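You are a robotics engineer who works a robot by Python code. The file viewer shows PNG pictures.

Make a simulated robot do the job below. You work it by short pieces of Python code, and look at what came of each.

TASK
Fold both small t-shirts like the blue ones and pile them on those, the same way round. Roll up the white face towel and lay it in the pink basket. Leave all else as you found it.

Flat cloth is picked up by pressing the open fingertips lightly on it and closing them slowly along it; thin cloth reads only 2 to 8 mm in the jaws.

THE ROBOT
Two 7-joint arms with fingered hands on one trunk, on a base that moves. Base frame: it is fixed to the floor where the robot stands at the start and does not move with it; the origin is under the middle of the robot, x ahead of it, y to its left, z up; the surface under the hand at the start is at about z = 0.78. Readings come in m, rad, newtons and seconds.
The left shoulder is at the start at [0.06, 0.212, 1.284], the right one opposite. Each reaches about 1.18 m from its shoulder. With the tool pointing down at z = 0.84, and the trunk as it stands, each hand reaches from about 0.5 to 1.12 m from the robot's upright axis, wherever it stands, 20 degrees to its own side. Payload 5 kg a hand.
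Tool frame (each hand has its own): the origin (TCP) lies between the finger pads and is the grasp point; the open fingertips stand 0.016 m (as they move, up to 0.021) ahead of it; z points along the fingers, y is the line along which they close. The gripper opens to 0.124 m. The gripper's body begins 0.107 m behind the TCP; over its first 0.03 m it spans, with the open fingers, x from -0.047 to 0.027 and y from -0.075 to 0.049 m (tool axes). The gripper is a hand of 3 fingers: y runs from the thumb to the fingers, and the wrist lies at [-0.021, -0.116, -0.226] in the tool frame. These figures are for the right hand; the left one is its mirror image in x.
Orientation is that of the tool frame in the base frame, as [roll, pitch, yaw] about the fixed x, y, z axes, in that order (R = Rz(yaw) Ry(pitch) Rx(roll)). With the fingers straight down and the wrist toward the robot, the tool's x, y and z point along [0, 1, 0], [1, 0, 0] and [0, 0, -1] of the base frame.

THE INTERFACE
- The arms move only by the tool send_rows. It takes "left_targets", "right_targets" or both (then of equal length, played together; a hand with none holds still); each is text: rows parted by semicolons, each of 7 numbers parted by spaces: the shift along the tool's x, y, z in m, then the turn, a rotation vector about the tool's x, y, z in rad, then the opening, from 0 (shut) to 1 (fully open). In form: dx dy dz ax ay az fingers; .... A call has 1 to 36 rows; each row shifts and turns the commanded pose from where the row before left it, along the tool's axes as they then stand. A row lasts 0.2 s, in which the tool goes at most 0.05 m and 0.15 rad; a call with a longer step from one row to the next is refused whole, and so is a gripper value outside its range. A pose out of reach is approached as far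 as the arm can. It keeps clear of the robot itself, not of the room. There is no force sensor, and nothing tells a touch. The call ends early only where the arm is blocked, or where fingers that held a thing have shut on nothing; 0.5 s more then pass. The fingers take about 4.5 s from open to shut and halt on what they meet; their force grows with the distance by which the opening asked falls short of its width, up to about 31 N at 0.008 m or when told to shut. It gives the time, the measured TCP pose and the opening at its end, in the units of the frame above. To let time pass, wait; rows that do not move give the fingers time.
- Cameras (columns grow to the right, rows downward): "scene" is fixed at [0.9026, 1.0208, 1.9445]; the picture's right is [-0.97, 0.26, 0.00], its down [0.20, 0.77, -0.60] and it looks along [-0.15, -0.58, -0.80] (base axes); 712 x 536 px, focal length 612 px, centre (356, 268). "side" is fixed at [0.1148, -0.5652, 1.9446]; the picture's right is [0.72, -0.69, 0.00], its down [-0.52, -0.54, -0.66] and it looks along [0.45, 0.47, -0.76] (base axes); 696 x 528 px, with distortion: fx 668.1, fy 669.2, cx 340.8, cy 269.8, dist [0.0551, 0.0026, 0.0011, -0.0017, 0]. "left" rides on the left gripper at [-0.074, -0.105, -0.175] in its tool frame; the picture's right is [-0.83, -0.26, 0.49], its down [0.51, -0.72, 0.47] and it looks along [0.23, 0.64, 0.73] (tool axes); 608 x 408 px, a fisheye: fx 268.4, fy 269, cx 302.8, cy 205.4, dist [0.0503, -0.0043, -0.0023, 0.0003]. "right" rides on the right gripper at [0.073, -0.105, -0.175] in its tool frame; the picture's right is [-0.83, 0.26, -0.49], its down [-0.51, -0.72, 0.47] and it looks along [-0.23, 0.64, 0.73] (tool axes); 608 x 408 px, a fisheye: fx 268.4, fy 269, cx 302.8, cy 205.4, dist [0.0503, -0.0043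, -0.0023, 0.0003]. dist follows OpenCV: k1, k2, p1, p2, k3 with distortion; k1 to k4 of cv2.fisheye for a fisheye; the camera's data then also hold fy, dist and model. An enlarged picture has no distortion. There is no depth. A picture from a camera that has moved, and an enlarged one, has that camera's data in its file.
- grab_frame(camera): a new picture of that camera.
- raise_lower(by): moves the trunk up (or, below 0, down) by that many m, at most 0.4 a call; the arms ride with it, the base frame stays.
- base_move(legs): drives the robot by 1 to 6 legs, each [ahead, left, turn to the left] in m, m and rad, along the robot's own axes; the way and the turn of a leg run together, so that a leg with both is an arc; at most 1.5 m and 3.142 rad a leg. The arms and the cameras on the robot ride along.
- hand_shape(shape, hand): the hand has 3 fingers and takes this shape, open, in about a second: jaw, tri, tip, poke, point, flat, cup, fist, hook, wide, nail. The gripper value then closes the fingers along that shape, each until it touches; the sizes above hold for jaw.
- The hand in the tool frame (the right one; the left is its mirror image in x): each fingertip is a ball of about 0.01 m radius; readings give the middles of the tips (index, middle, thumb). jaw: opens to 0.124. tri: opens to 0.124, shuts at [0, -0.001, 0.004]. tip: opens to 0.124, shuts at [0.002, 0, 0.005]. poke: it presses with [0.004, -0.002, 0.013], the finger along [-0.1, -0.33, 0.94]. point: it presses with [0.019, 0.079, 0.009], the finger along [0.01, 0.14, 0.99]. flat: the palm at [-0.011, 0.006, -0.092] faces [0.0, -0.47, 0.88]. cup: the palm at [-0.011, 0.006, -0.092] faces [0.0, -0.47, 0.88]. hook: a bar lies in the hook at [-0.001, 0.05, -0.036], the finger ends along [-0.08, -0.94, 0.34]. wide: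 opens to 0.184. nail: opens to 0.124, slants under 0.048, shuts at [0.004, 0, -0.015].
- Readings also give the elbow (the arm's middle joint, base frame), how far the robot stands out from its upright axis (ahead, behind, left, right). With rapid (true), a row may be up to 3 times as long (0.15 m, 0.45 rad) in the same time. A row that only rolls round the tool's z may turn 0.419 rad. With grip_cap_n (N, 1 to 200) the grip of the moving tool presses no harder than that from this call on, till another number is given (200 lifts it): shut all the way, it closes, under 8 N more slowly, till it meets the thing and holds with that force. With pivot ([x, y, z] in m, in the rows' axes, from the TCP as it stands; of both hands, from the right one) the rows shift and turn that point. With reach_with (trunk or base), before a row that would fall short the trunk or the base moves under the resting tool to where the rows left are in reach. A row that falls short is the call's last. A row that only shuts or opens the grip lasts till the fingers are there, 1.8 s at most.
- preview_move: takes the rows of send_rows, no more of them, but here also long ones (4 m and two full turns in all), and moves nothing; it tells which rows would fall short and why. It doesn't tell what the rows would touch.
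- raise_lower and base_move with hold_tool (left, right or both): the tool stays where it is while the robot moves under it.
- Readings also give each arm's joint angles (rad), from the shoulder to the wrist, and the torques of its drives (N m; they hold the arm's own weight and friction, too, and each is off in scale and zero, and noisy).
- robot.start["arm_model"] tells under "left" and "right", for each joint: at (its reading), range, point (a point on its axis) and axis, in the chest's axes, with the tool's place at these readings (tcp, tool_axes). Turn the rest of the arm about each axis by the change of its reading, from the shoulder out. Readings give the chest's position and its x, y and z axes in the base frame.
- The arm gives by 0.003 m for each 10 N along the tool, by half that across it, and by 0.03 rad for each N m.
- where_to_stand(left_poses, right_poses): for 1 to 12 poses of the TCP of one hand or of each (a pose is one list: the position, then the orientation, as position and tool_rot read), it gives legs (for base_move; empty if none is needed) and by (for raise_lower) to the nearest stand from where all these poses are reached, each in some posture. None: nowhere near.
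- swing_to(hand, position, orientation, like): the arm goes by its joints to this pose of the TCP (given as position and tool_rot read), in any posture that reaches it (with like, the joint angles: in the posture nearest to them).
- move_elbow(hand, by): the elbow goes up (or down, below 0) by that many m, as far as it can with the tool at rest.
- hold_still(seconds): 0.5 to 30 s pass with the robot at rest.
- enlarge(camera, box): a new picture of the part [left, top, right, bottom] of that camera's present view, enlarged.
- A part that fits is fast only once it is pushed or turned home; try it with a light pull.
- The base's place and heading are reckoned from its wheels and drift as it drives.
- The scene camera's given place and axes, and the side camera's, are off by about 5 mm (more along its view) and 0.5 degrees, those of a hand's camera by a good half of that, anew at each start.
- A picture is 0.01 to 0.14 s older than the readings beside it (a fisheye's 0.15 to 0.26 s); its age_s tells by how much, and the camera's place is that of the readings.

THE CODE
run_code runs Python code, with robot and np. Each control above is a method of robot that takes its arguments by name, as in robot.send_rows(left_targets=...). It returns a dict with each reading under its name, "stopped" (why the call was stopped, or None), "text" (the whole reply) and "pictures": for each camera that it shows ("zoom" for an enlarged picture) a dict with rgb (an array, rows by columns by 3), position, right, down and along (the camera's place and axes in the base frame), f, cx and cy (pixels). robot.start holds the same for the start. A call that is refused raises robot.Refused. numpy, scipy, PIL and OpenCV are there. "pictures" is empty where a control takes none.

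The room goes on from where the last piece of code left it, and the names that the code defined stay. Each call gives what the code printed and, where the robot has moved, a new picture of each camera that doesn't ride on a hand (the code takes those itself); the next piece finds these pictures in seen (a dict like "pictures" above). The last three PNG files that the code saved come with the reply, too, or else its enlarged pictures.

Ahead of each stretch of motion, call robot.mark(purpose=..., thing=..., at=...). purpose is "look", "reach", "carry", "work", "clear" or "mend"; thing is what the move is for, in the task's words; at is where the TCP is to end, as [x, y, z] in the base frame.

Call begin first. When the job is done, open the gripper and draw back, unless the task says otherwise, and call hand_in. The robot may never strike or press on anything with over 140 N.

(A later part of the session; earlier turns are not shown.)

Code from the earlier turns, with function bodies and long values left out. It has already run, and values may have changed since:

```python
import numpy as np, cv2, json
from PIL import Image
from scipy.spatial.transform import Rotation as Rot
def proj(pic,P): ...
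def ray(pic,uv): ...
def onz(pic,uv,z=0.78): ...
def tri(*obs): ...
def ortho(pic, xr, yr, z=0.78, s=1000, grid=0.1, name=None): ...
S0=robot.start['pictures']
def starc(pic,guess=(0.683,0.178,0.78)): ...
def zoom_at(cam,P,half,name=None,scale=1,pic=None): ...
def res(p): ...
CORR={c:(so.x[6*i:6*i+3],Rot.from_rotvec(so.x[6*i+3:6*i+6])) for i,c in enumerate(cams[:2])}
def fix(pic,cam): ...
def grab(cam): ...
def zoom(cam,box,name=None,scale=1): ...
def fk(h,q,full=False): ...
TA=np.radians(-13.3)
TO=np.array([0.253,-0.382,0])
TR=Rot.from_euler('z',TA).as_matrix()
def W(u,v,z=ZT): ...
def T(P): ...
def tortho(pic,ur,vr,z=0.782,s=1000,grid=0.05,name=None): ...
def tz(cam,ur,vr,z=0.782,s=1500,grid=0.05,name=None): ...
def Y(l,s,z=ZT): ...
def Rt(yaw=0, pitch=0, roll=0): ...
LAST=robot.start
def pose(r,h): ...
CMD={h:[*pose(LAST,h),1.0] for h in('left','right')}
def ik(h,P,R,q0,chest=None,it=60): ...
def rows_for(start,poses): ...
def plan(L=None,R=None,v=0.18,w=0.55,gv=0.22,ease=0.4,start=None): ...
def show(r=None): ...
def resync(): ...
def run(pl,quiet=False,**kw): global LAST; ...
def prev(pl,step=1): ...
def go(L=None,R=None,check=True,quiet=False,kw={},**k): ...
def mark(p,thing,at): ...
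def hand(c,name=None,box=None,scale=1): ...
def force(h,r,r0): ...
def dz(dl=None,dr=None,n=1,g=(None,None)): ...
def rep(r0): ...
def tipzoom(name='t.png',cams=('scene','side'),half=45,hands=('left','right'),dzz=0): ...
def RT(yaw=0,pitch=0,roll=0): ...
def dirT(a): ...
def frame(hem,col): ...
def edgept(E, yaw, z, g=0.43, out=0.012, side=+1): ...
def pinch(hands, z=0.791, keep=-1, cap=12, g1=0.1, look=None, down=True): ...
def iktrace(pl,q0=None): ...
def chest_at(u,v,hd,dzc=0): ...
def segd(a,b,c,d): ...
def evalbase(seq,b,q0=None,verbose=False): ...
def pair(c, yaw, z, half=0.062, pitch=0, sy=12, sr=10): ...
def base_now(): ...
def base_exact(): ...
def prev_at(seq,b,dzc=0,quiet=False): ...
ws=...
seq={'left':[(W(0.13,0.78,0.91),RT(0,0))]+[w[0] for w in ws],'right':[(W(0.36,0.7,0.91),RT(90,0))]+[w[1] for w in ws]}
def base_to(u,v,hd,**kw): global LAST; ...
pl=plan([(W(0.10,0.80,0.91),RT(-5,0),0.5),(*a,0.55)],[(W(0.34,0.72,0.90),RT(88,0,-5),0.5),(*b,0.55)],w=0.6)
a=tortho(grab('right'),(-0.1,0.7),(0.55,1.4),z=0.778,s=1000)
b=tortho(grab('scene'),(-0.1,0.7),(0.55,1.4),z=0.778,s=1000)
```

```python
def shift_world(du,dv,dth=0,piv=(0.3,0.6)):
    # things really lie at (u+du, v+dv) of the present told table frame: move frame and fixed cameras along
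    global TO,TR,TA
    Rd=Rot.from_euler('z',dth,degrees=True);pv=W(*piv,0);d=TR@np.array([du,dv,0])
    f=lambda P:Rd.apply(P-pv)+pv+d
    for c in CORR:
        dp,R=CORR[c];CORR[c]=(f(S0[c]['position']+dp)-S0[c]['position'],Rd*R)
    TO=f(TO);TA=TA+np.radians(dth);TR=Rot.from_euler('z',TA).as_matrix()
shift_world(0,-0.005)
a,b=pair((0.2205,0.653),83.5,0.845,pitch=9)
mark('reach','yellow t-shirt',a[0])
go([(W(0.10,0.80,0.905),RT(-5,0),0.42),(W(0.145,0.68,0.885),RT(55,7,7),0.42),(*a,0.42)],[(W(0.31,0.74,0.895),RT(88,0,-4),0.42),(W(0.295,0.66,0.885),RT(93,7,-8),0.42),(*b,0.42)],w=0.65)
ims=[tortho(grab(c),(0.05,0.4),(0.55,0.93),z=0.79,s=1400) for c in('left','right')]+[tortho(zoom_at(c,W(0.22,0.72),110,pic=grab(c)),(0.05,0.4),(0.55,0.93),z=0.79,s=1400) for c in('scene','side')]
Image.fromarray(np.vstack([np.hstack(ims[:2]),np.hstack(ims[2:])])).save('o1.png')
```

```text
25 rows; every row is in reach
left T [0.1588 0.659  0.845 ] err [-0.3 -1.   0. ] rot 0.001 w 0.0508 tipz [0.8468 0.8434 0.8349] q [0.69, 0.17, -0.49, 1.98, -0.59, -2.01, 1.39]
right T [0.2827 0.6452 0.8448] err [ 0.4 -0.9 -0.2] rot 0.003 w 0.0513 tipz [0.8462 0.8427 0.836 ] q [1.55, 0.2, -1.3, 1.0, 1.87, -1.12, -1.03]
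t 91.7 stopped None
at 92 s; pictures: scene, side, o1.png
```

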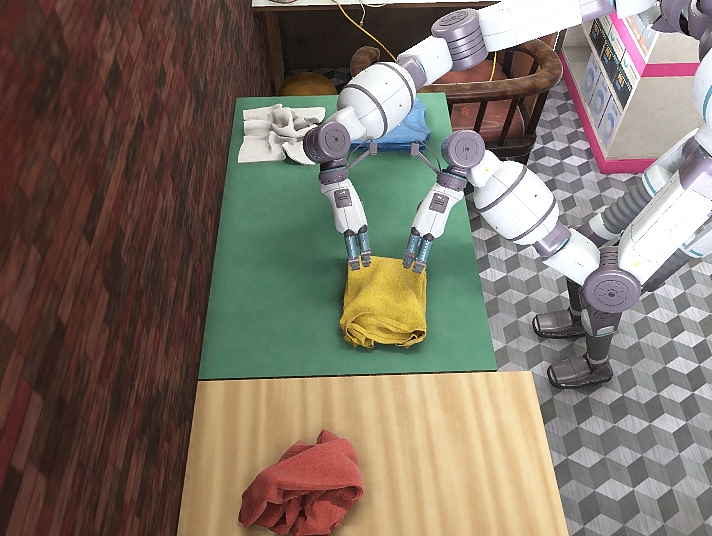

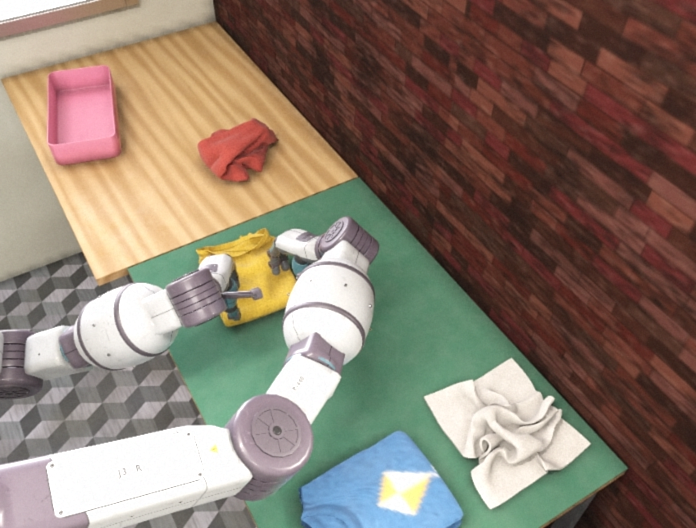

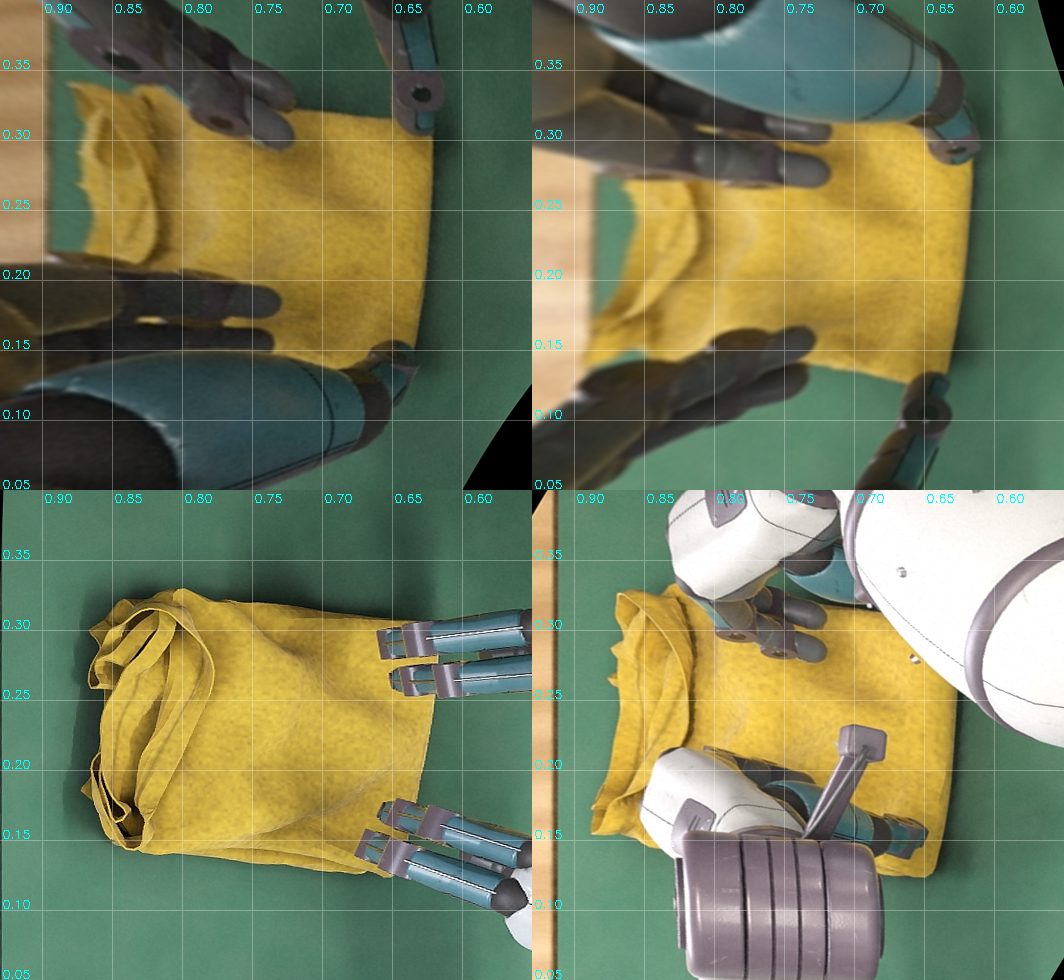

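```python
r0=LAST
a,b=pair((0.2215,0.647),83.5,0.7955,pitch=9)
go([a],[b],v=0.05,check=True,quiet=True);rep(r0)
tipzoom('t0.png',cams=('scene','side','hand'),half=40)
```

```text
7 rows; every row is in reach
left cmd 0.7955 z 0.7973 tips [0.7991 0.7956 0.7887] w 0.0513 F [0.5 1.3 5.8] [-3.69 -1.44 -0.58 -2.6   0.37 -0.5  -0.14]
right cmd 0.7955 z 0.7967 tips [0.7981 0.7951 0.7881] w 0.0518 F [2.9 1.3 1.8] [-2.13  1.3  -2.7   0.37 -0.42 -0.17  0.05]
at 94 s; pictures: scene, side, t0.png
```

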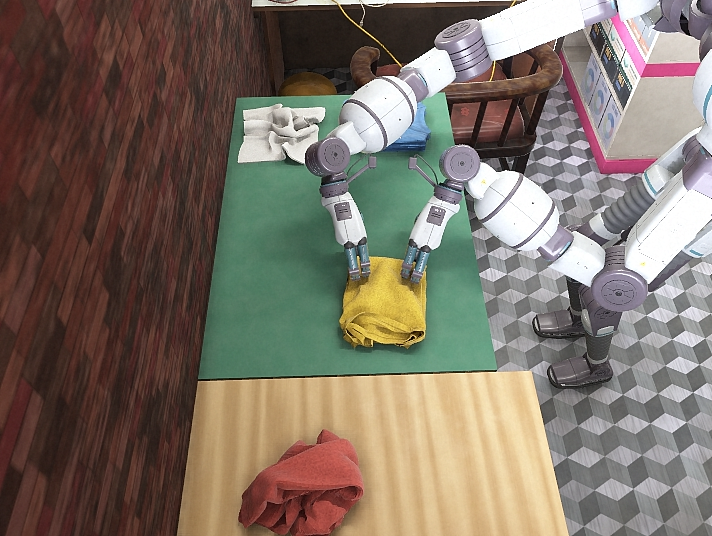

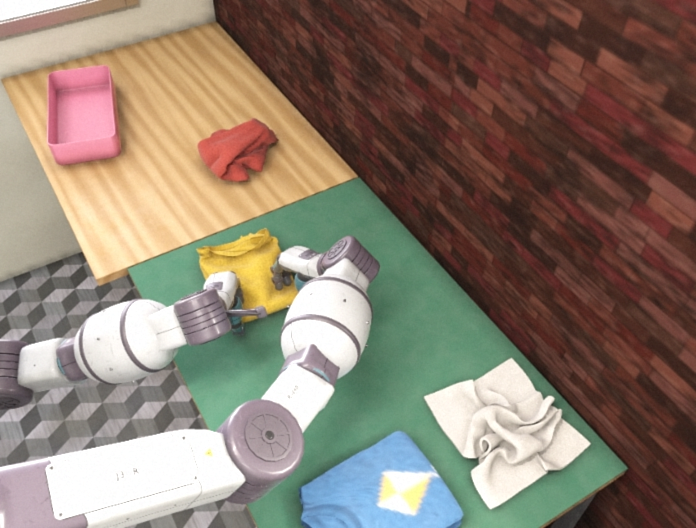

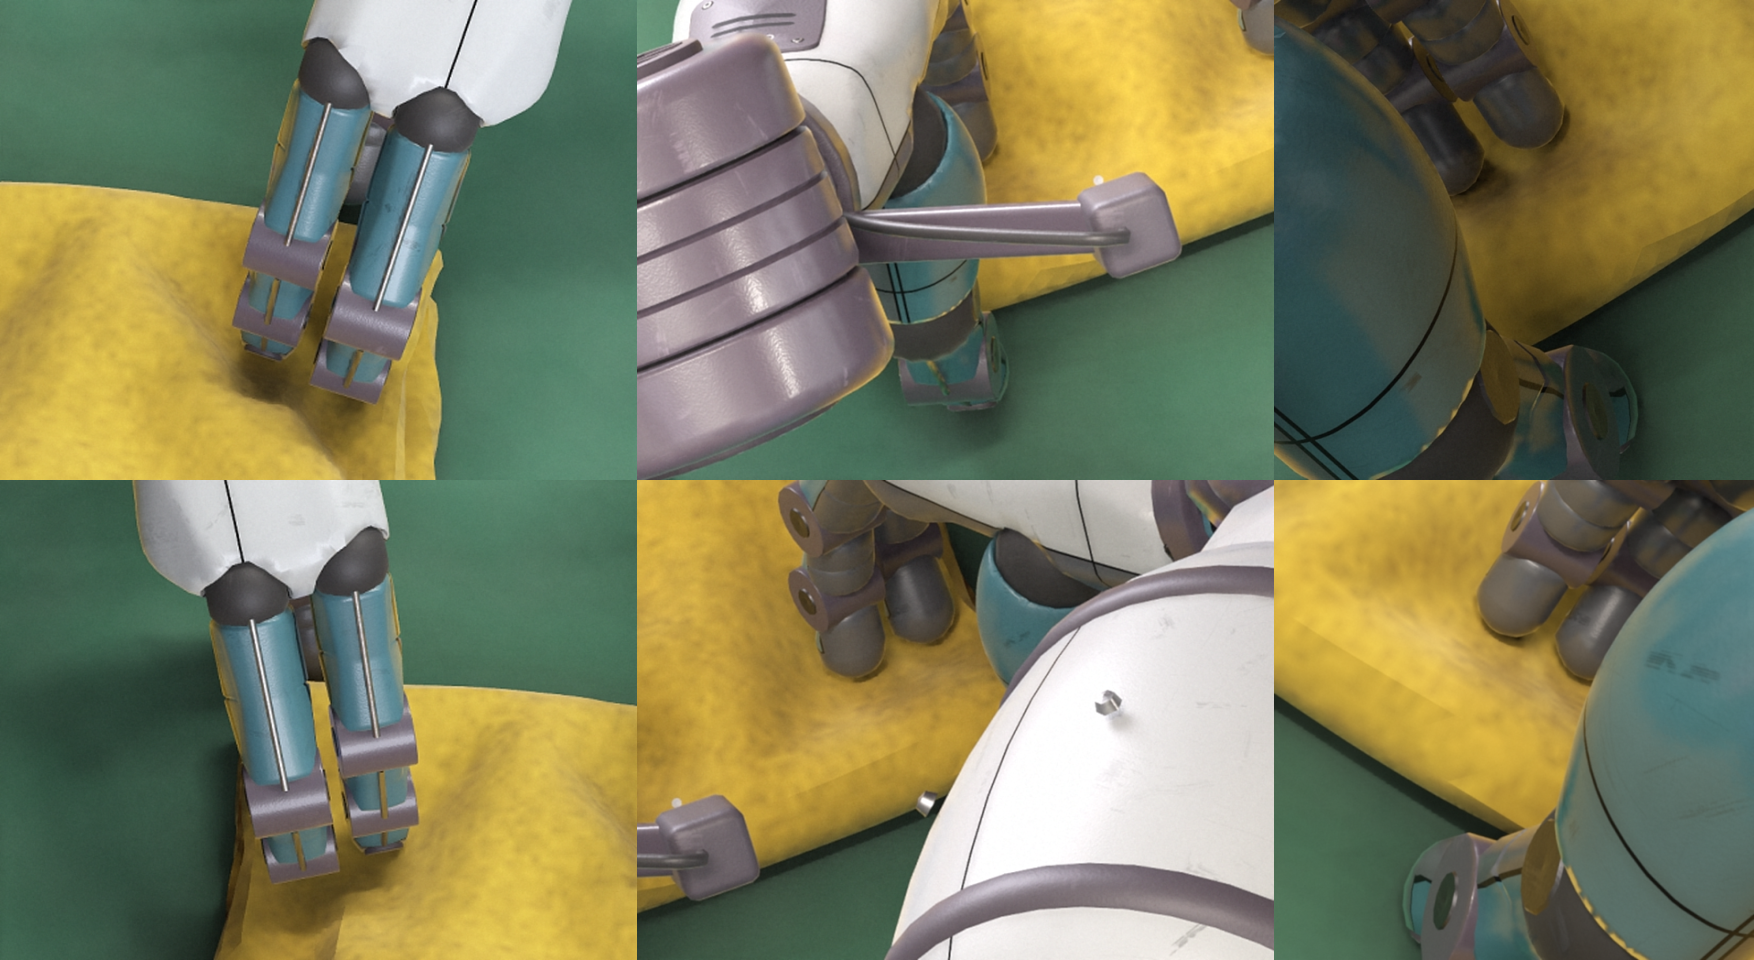

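```python
mark('work','yellow t-shirt',pair((0.2235,0.664),83.5,0.794,half=0.059,pitch=18)[0][0])
a,b=pair((0.2235,0.664),83.5,0.7945,half=0.059,pitch=17)
go([(*a,0.14)],[(*b,0.14)],gv=0.16,ease=0.01,check=True,quiet=True,kw=dict(grip_cap_n=14));rep(r0)
run({h:[(CMD[h][0],CMD[h][1],0.0)] for h in CMD},grip_cap_n=14)
tipzoom('t0.png',cams=('scene','side','hand'),half=40)
mark('carry','yellow t-shirt',pair((0.225,0.675),83.5,0.86)[0][0])
a,b=pair((0.225,0.675),83.5,0.86,half=0.061,pitch=15)
go([a],[b],v=0.06)
tipzoom('t.png',cams=('scene','side','hand'),half=70,dzz=-0.03)
```

```text
9 rows; every row is in reach
left cmd 0.7945 z 0.7959 tips [0.7971 0.7968 0.7917] w 0.0178 F [-0.1  0.   3.7] [-2.2  -0.65  0.12 -1.99 -0.06 -0.59 -0.05]
right cmd 0.7945 z 0.7953 tips [0.7969 0.7953 0.7893] w 0.0211 F [ 2.5 -0.8  2.1] [-2.76 -0.27 -2.15  1.1   0.08  0.32 -0.05]
left T [0.1655 0.6699 0.7962] err [ 0.4 -0.9  1.7] rot 0.003 w 0.0143 tipz [0.7977 0.7953 0.792 ] q [0.66, 0.19, -0.56, 1.87, -0.69, -1.92, 1.46]
right T [0.2816 0.657  0.7957] err [-0.6 -0.2  1.2] rot 0.004 w 0.0162 tipz [0.7961 0.7952 0.791 ] q [1.44, 0.17, -1.22, 0.92, 1.94, -1.07, -1.23]
t 97.2 stopped None
8 rows; every row is in reach
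left T [0.1649 0.681  0.8603] err [ 0.3 -1.   0.3] rot 0.005 w 0.0127 tipz [0.8612 0.8586 0.8561] q [0.72, 0.2, -0.52, 1.97, -0.65, -2.02, 1.35]
right T [0.2854 0.6674 0.8603] err [-0.4 -0.6  0.3] rot 0.004 w 0.0073 tipz [0.8601 0.8567 0.8544] q [1.51, 0.18, -1.22, 1.0, 1.9, -1.1, -1.09]
t 99.6 stopped None
at 100 s; pictures: scene, side, t0.png, t.png
```

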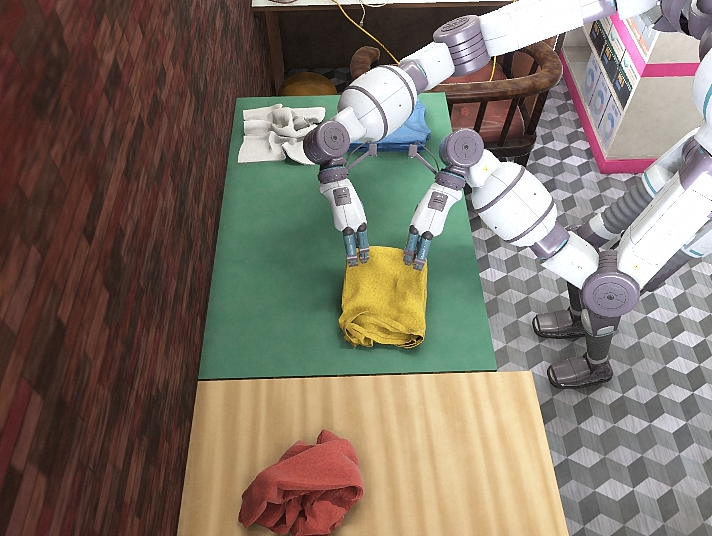

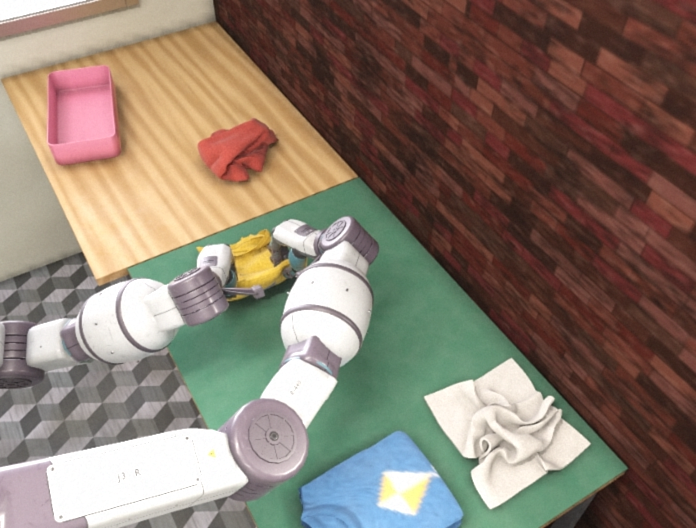

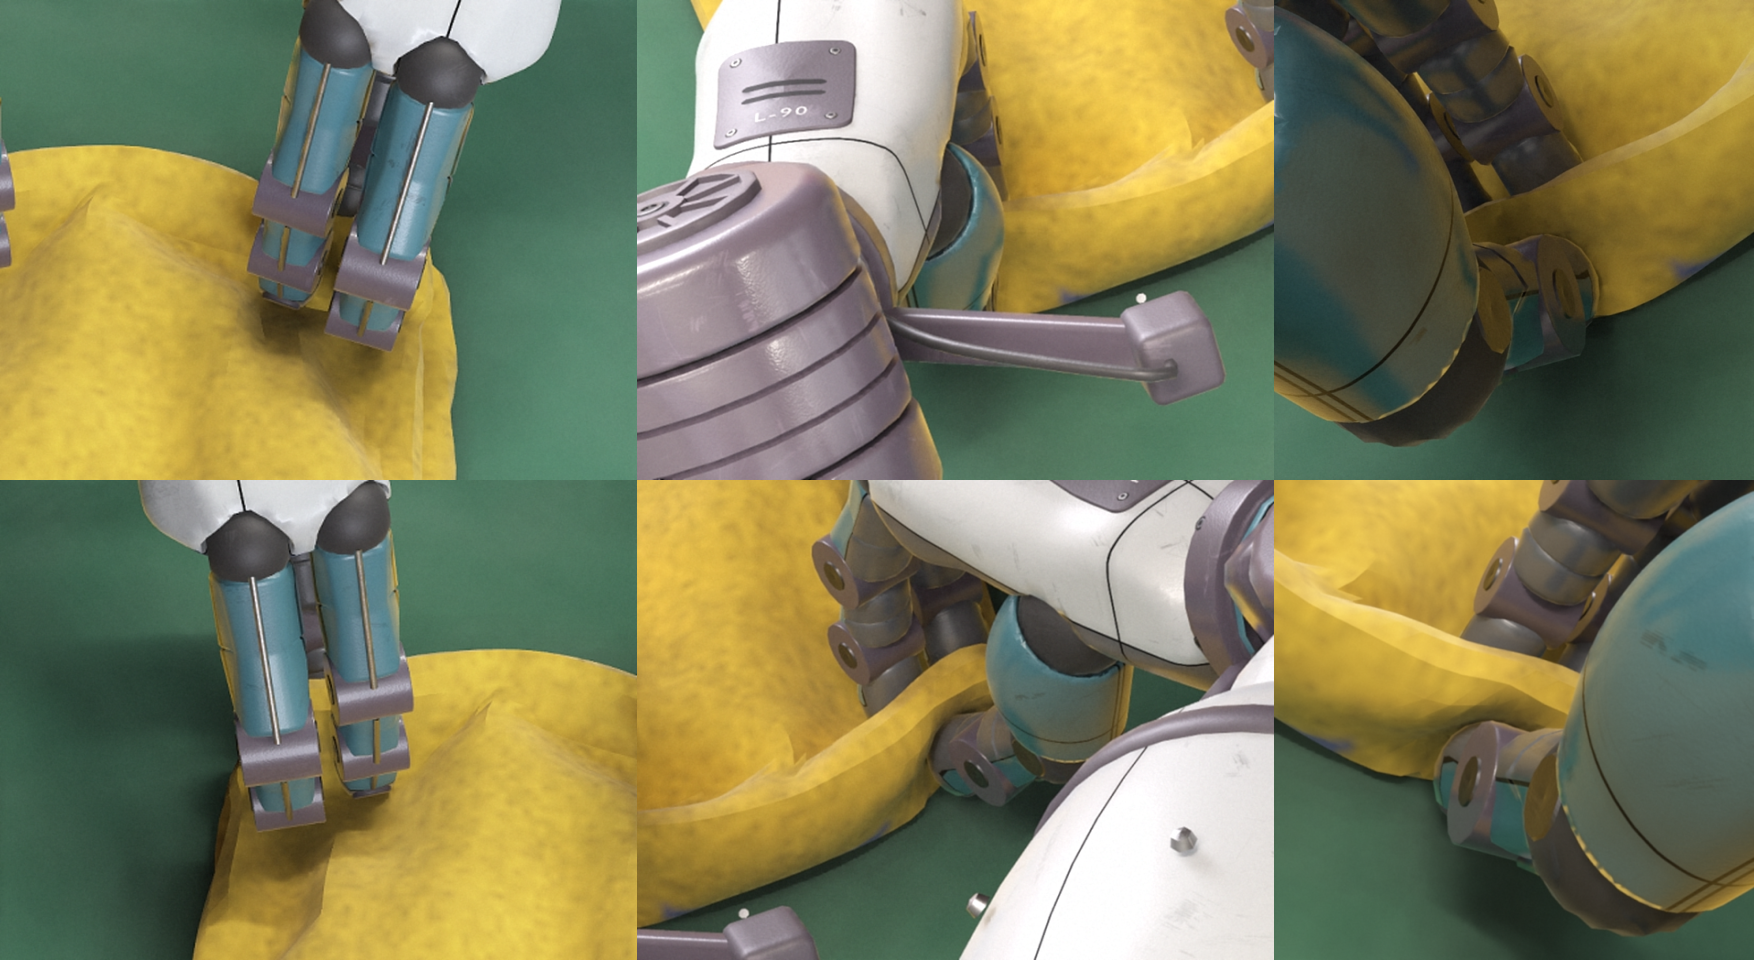

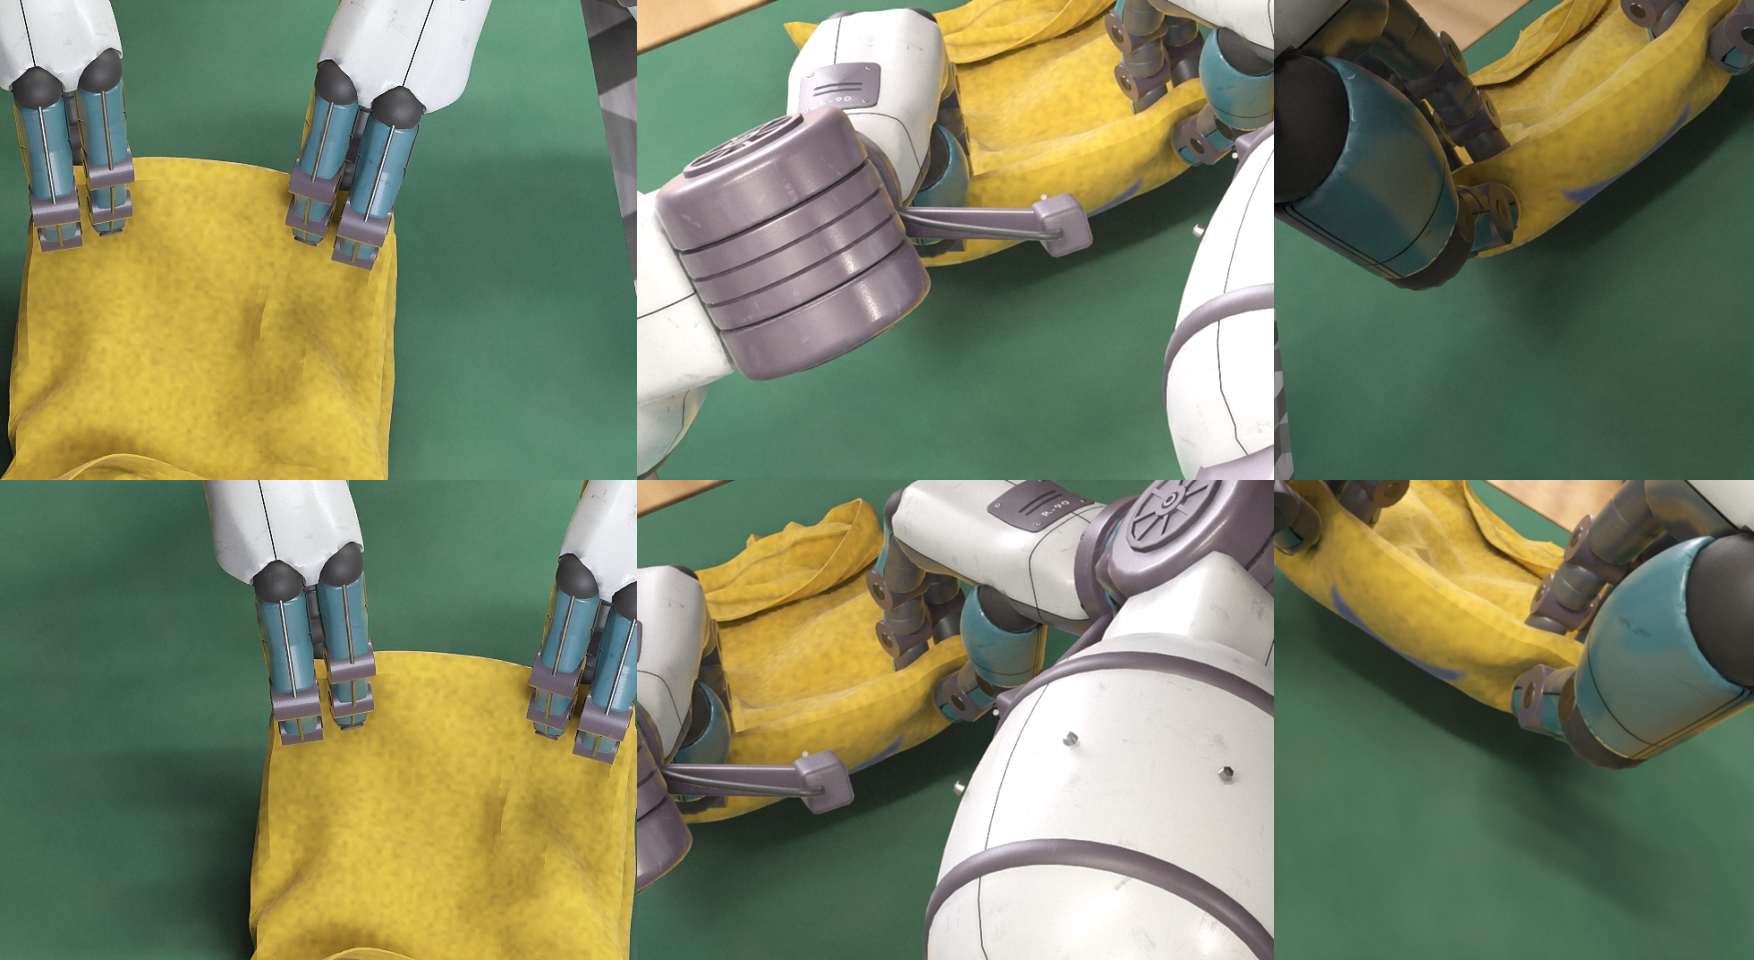

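```python
mark('carry','yellow t-shirt',pair((0.10,0.152),0,1.075)[0][0])
ws=[pair((0.228,0.70),82,0.94,0.061,12),pair((0.226,0.705),76,1.04,0.061,12),pair((0.215,0.60),58,1.085,0.061,12),pair((0.18,0.38),28,1.09,0.061,10),pair((0.105,0.152),0,1.075,0.061,8)]
pl=plan([w[0] for w in ws],[w[1] for w in ws],v=[0.09,0.1,0.13,0.13,0.12],w=0.4,ease=0.6);ok=prev(pl);iktrace(pl)
if ok:
    run(pl)
    zoom('scene',[320,0,560,200],'z1.png',1.3);zoom('side',[200,330,480,528],'z2.png',1.3);hand('right','r.png')
```

```text
39 rows; every row is in reach
left [ 0.94 -0.33 -0.74  2.01 -0.16 -1.88  0.51] maxerr 0.0001 elbow [0.19 0.14 0.92] wrist [ 0.3  -0.09  1.28]
right [ 1.65  1.66 -1.28  2.27  1.28 -0.78  0.62] maxerr 0.0001 elbow [-0.19 -0.52  1.3 ] wrist [ 0.23 -0.37  1.28]
left T [0.1052 0.213  1.0755] err [ 0.2 -0.1  0.5] rot 0.002 w 0.0076 tipz [1.0737 1.0706 1.0711] q [1.29, -0.04, -1.0, 2.01, 0.26, -1.86, 1.01]
right T [0.1038 0.0904 1.0735] err [-1.3 -0.3 -1.5] rot 0.004 w 0.0046 tipz [1.0718 1.0682 1.0682] q [1.67, 1.66, -1.31, 2.26, 1.28, -0.77, 0.61]
t 109.9 stopped None
at 110 s; pictures: scene, side, z1.png, z2.png, r.png
```

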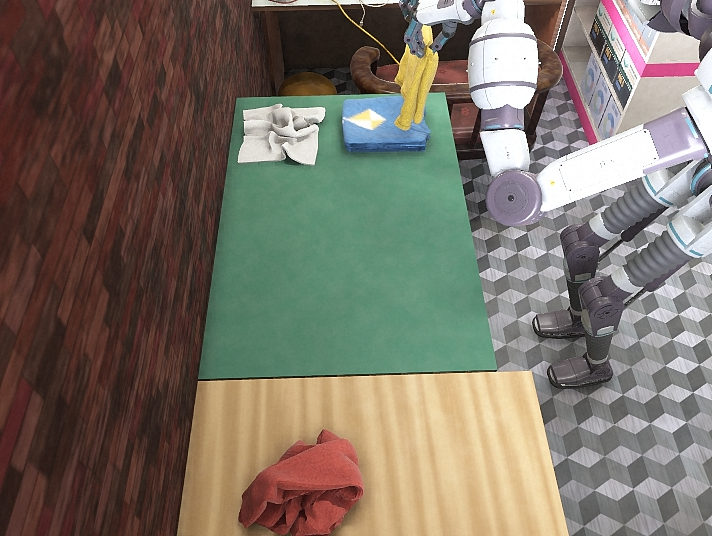

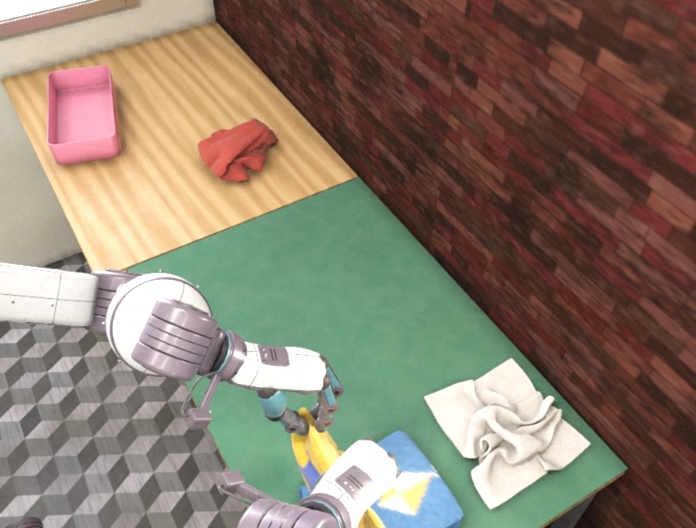

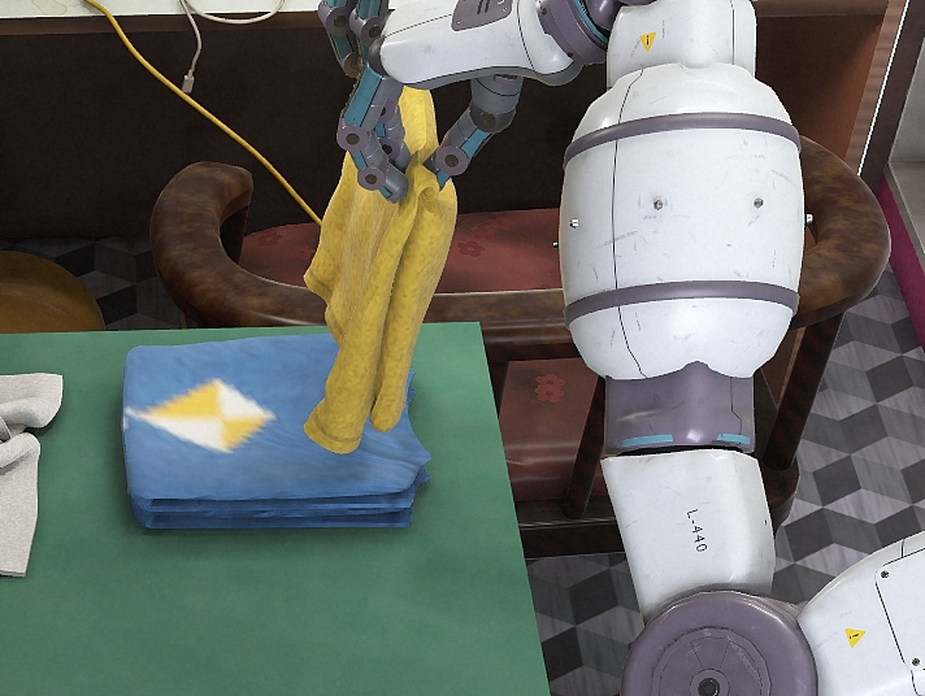

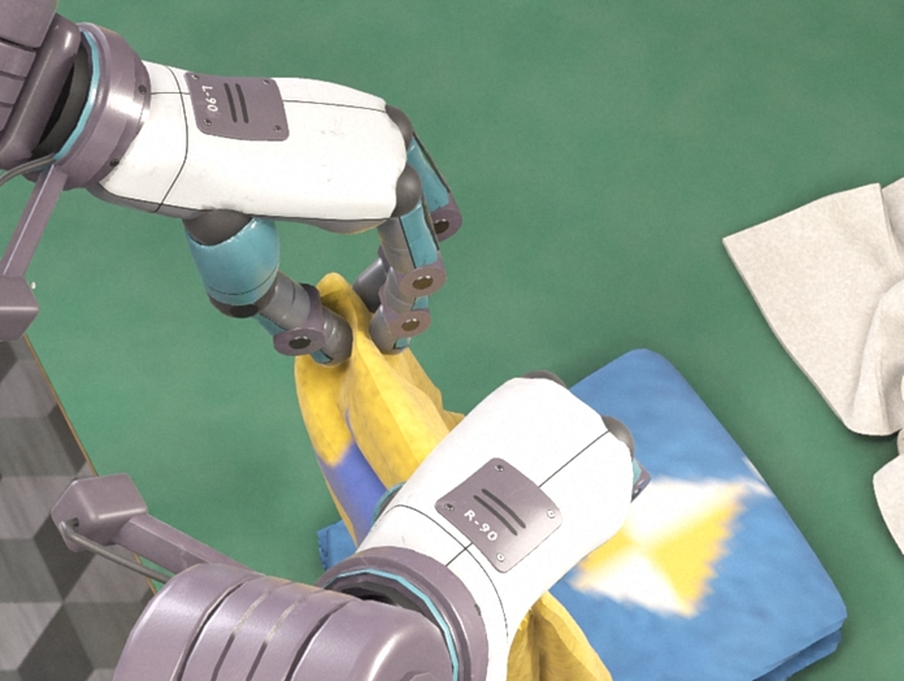

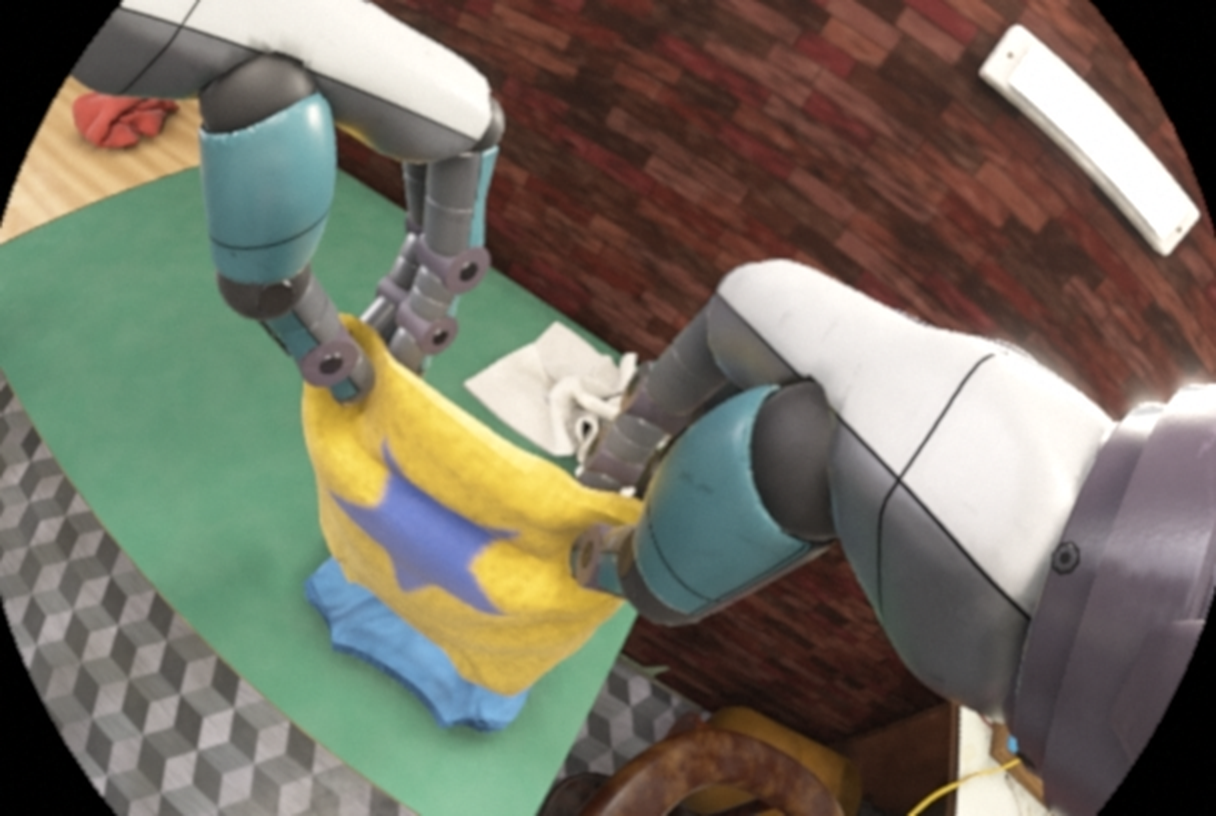

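```python
def onv(pic,uv,v):
    o=T(pic['position']);d=TR.T@ray(pic,uv);return o+d*(v-o[1])/d[1]
def onu(pic,uv,u):
    o=T(pic['position']);d=TR.T@ray(pic,uv);return o+d*(u-o[0])/d[0]
p=zoom('scene',[335,60,455,165],'z1.png',1.5);print(p['rgb'].shape)
sc=grab('scene')
for uv in [(404,129),(417,123),(395,125)]: print([onv(sc,uv,v).round(3) for v in (0.23,0.245)])
q=zoom('side',[380,420,480,520],'z2.png',1.3);print(q['rgb'].shape)
hand('left','l.png');
```

```text
(536, 712, 3)
[array([0.146, 0.23 , 0.842]), array([0.148, 0.245, 0.855])]
[array([0.112, 0.23 , 0.862]), array([0.114, 0.245, 0.874])]
[array([0.171, 0.23 , 0.857]), array([0.172, 0.245, 0.87 ])]
(524, 696, 3)
at 110 s; pictures: z1.png, z2.png, l.png
```

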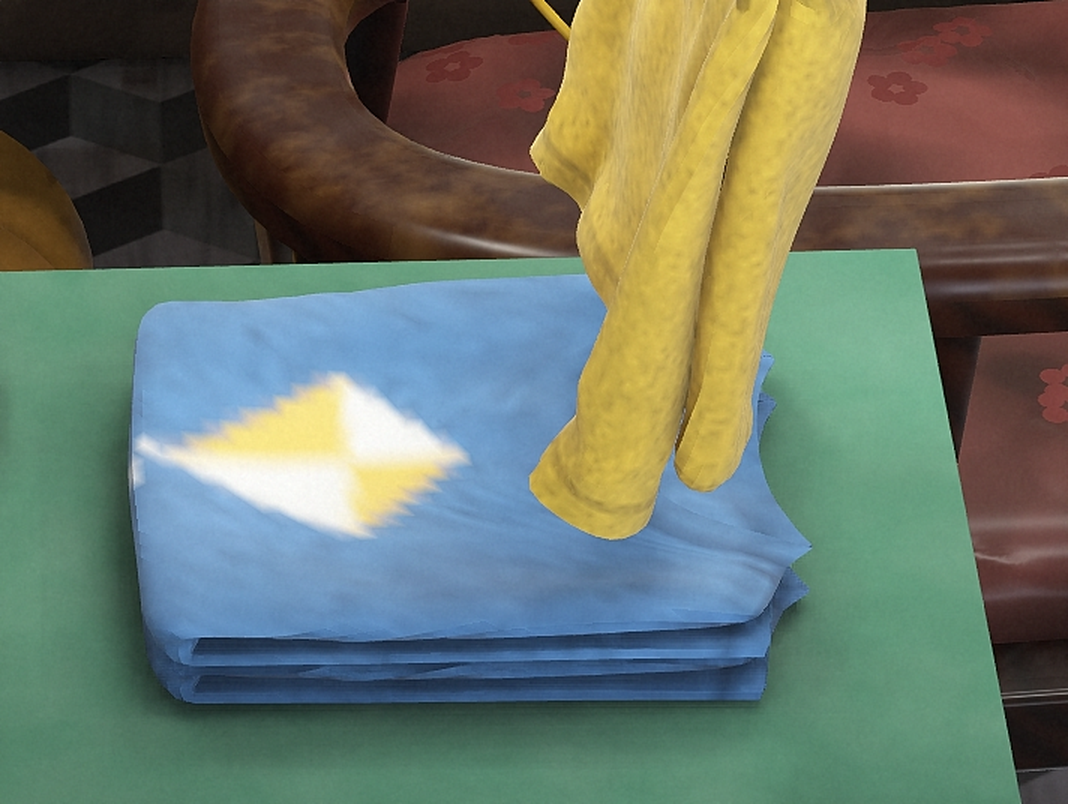

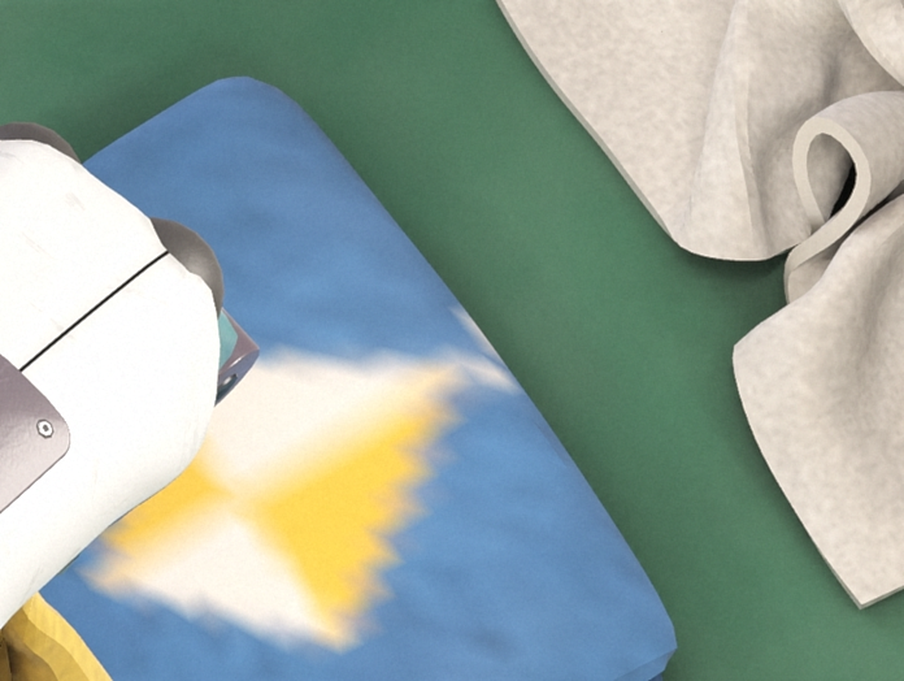

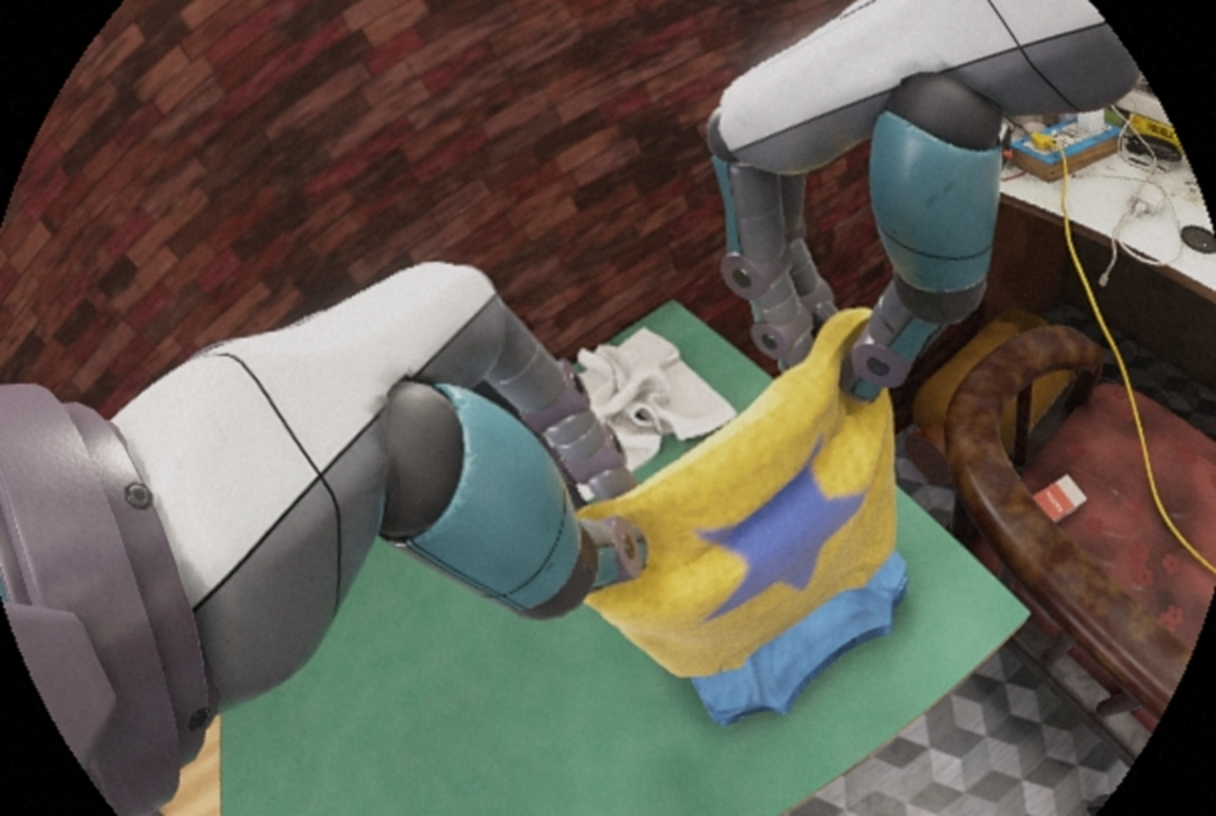

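```python
P,e=tri((p,np.array((348,462))/1.5),(q,np.array((240,503))/1.3));print(T(P),e)
P,e=tri((p,np.array((340,373))/1.5),(q,np.array((340,650))/1.3));print(T(P),e)
for uv in [(190,700),(760,698)]: print('bottom',T(onz(p,np.array(uv)/1.5,0.778)))
for uv in [(180,640),(765,612),(810,548),(770,357),(150,303),(133,450)]: print('top',T(onz(p,np.array(uv)/1.5,0.81)))
ims=[tortho(grab(c),(-0.03,0.35),(-0.03,0.35),z=0.778,s=1500) for c in('left','right','scene')]
ims2=[tortho(grab(c),(-0.03,0.35),(-0.03,0.35),z=0.81,s=1500) for c in('left','right','scene')]
Image.fromarray(np.vstack([np.hstack(ims),np.hstack(ims2)])).save('o1.png')
```

```text
[0.23242986 0.14888729 0.80787196] [np.float64(0.001063272008870466), np.float64(0.0010632720088703668)]
[0.23252733 0.10372655 0.81208298] [np.float64(0.00016300507413914638), np.float64(0.00016300507413930757)]
bottom [0.29246782 0.24197647 0.778     ]
bottom [0.08671376 0.24889476 0.778     ]
top [0.29566746 0.24578442 0.81      ]
top [0.08664037 0.23920611 0.81      ]
top [0.06702267 0.20575605 0.81      ]
top [0.07074461 0.09832747 0.81      ]
top [0.30241878 0.05724131 0.81      ]
top [0.31044949 0.1420944  0.81      ]
at 110 s; pictures: o1.png
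```

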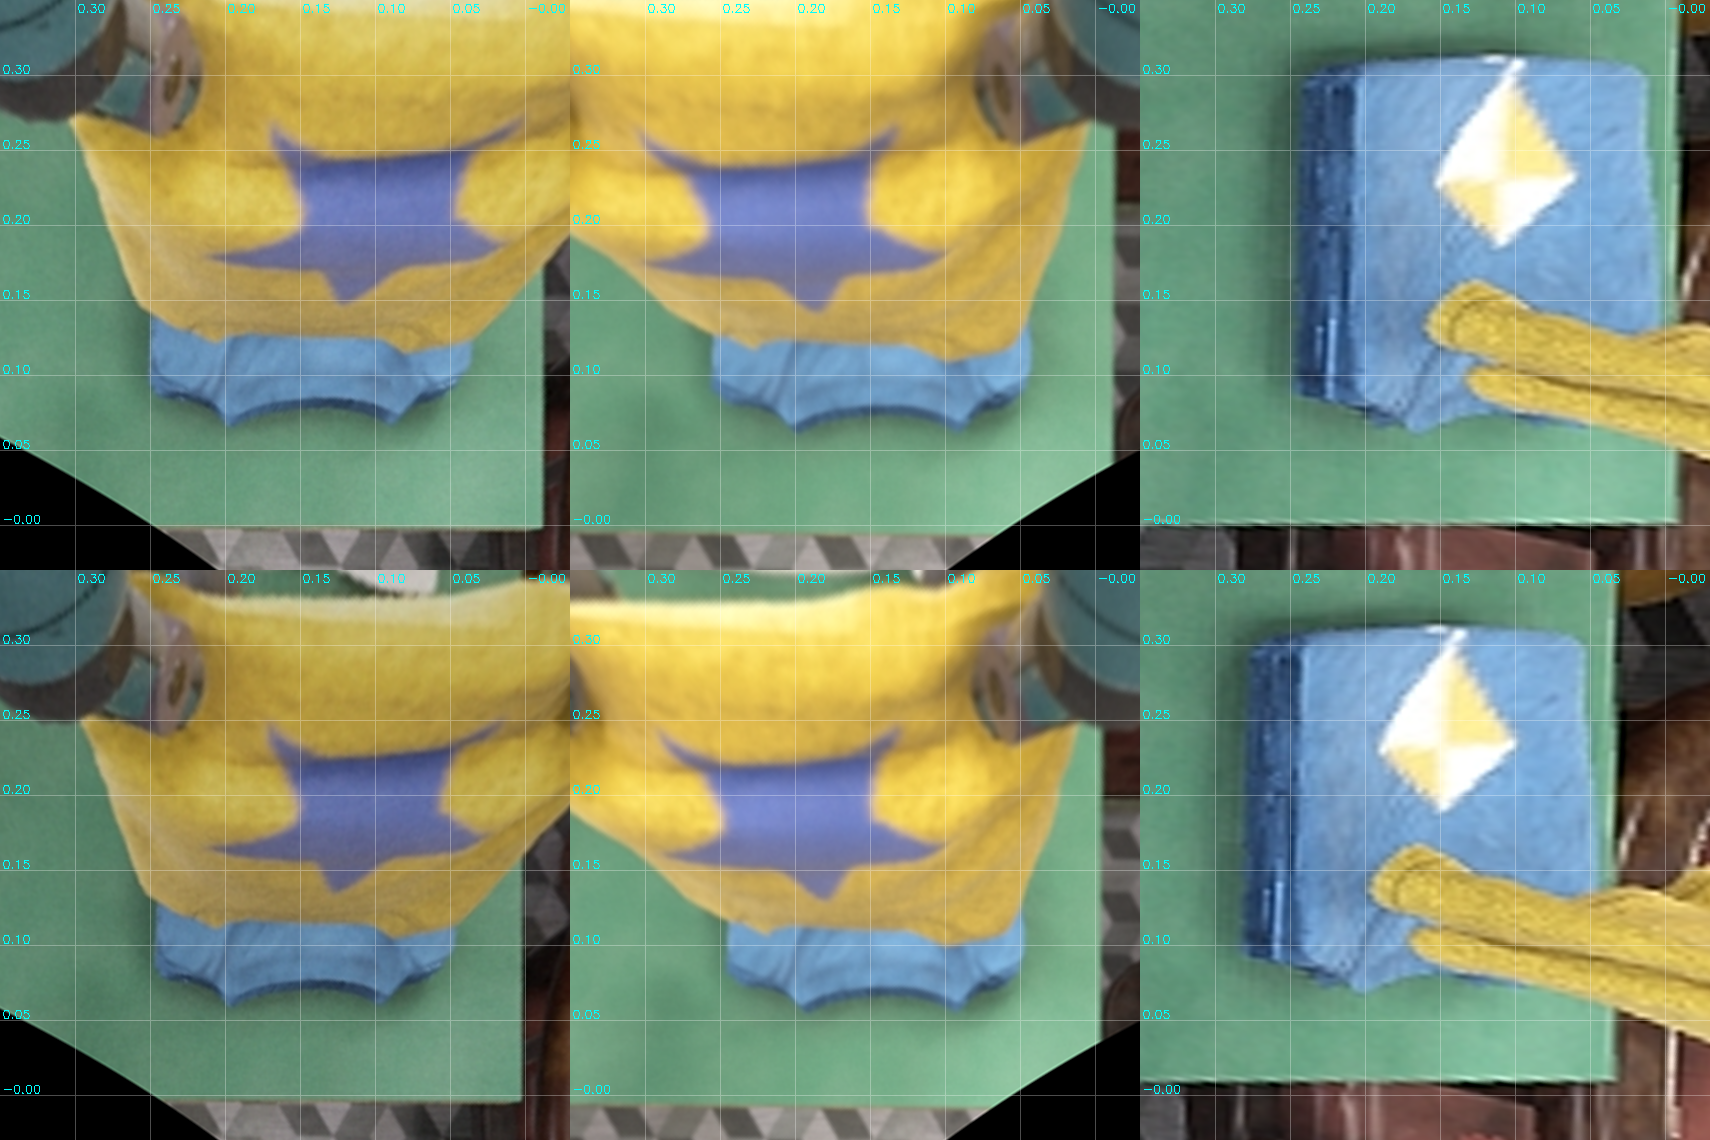

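```python
mark('carry','yellow t-shirt',pair((0.215,0.149),0,0.945)[0][0])
ws=[pair((u,0.149),0,z,0.061,p) for u,z,p in [(0.055,1.058,5),(0.052,1.04,3),(0.095,1.026,0),(0.155,0.995,-6),(0.212,0.945,-13)]]
pl=plan([w[0] for w in ws],[w[1] for w in ws],v=0.08,w=0.4,ease=0.4);ok=prev(pl)
ws2=[pair((u,0.149),0,z,0.061,p) for u,z,p in [(0.26,0.89,-22),(0.283,0.84,-30)]]
pl2=plan([w[0] for w in ws2],[w[1] for w in ws2],v=0.07,w=0.4,start={h:pl[h][-1] for h in pl});prev({h:pl[h]+pl2[h] for h in pl})
if ok:
    run(pl)
    zoom('scene',[320,30,480,170],'z1.png',1.3);hand('left','l.png');hand('right','r.png')
```

```text
19 rows; every row is in reach
31 rows; every row is in reach
left T [0.2121 0.2094 0.9454] err [-0.1 -0.6  0.4] rot 0.004 w 0.0067 tipz [0.9402 0.9357 0.9454] q [1.48, 0.06, -1.17, 1.52, 0.77, -1.48, 1.08]
right T [0.2109 0.0875 0.9434] err [-1.2 -0.2 -1.6] rot 0.008 w 0.0027 tipz [0.938  0.933  0.9425] q [1.61, 1.28, -1.36, 1.79, 1.47, -0.99, 0.42]
t 114.5 stopped None
at 115 s; pictures: scene, side, z1.png, l.png, r.png
```

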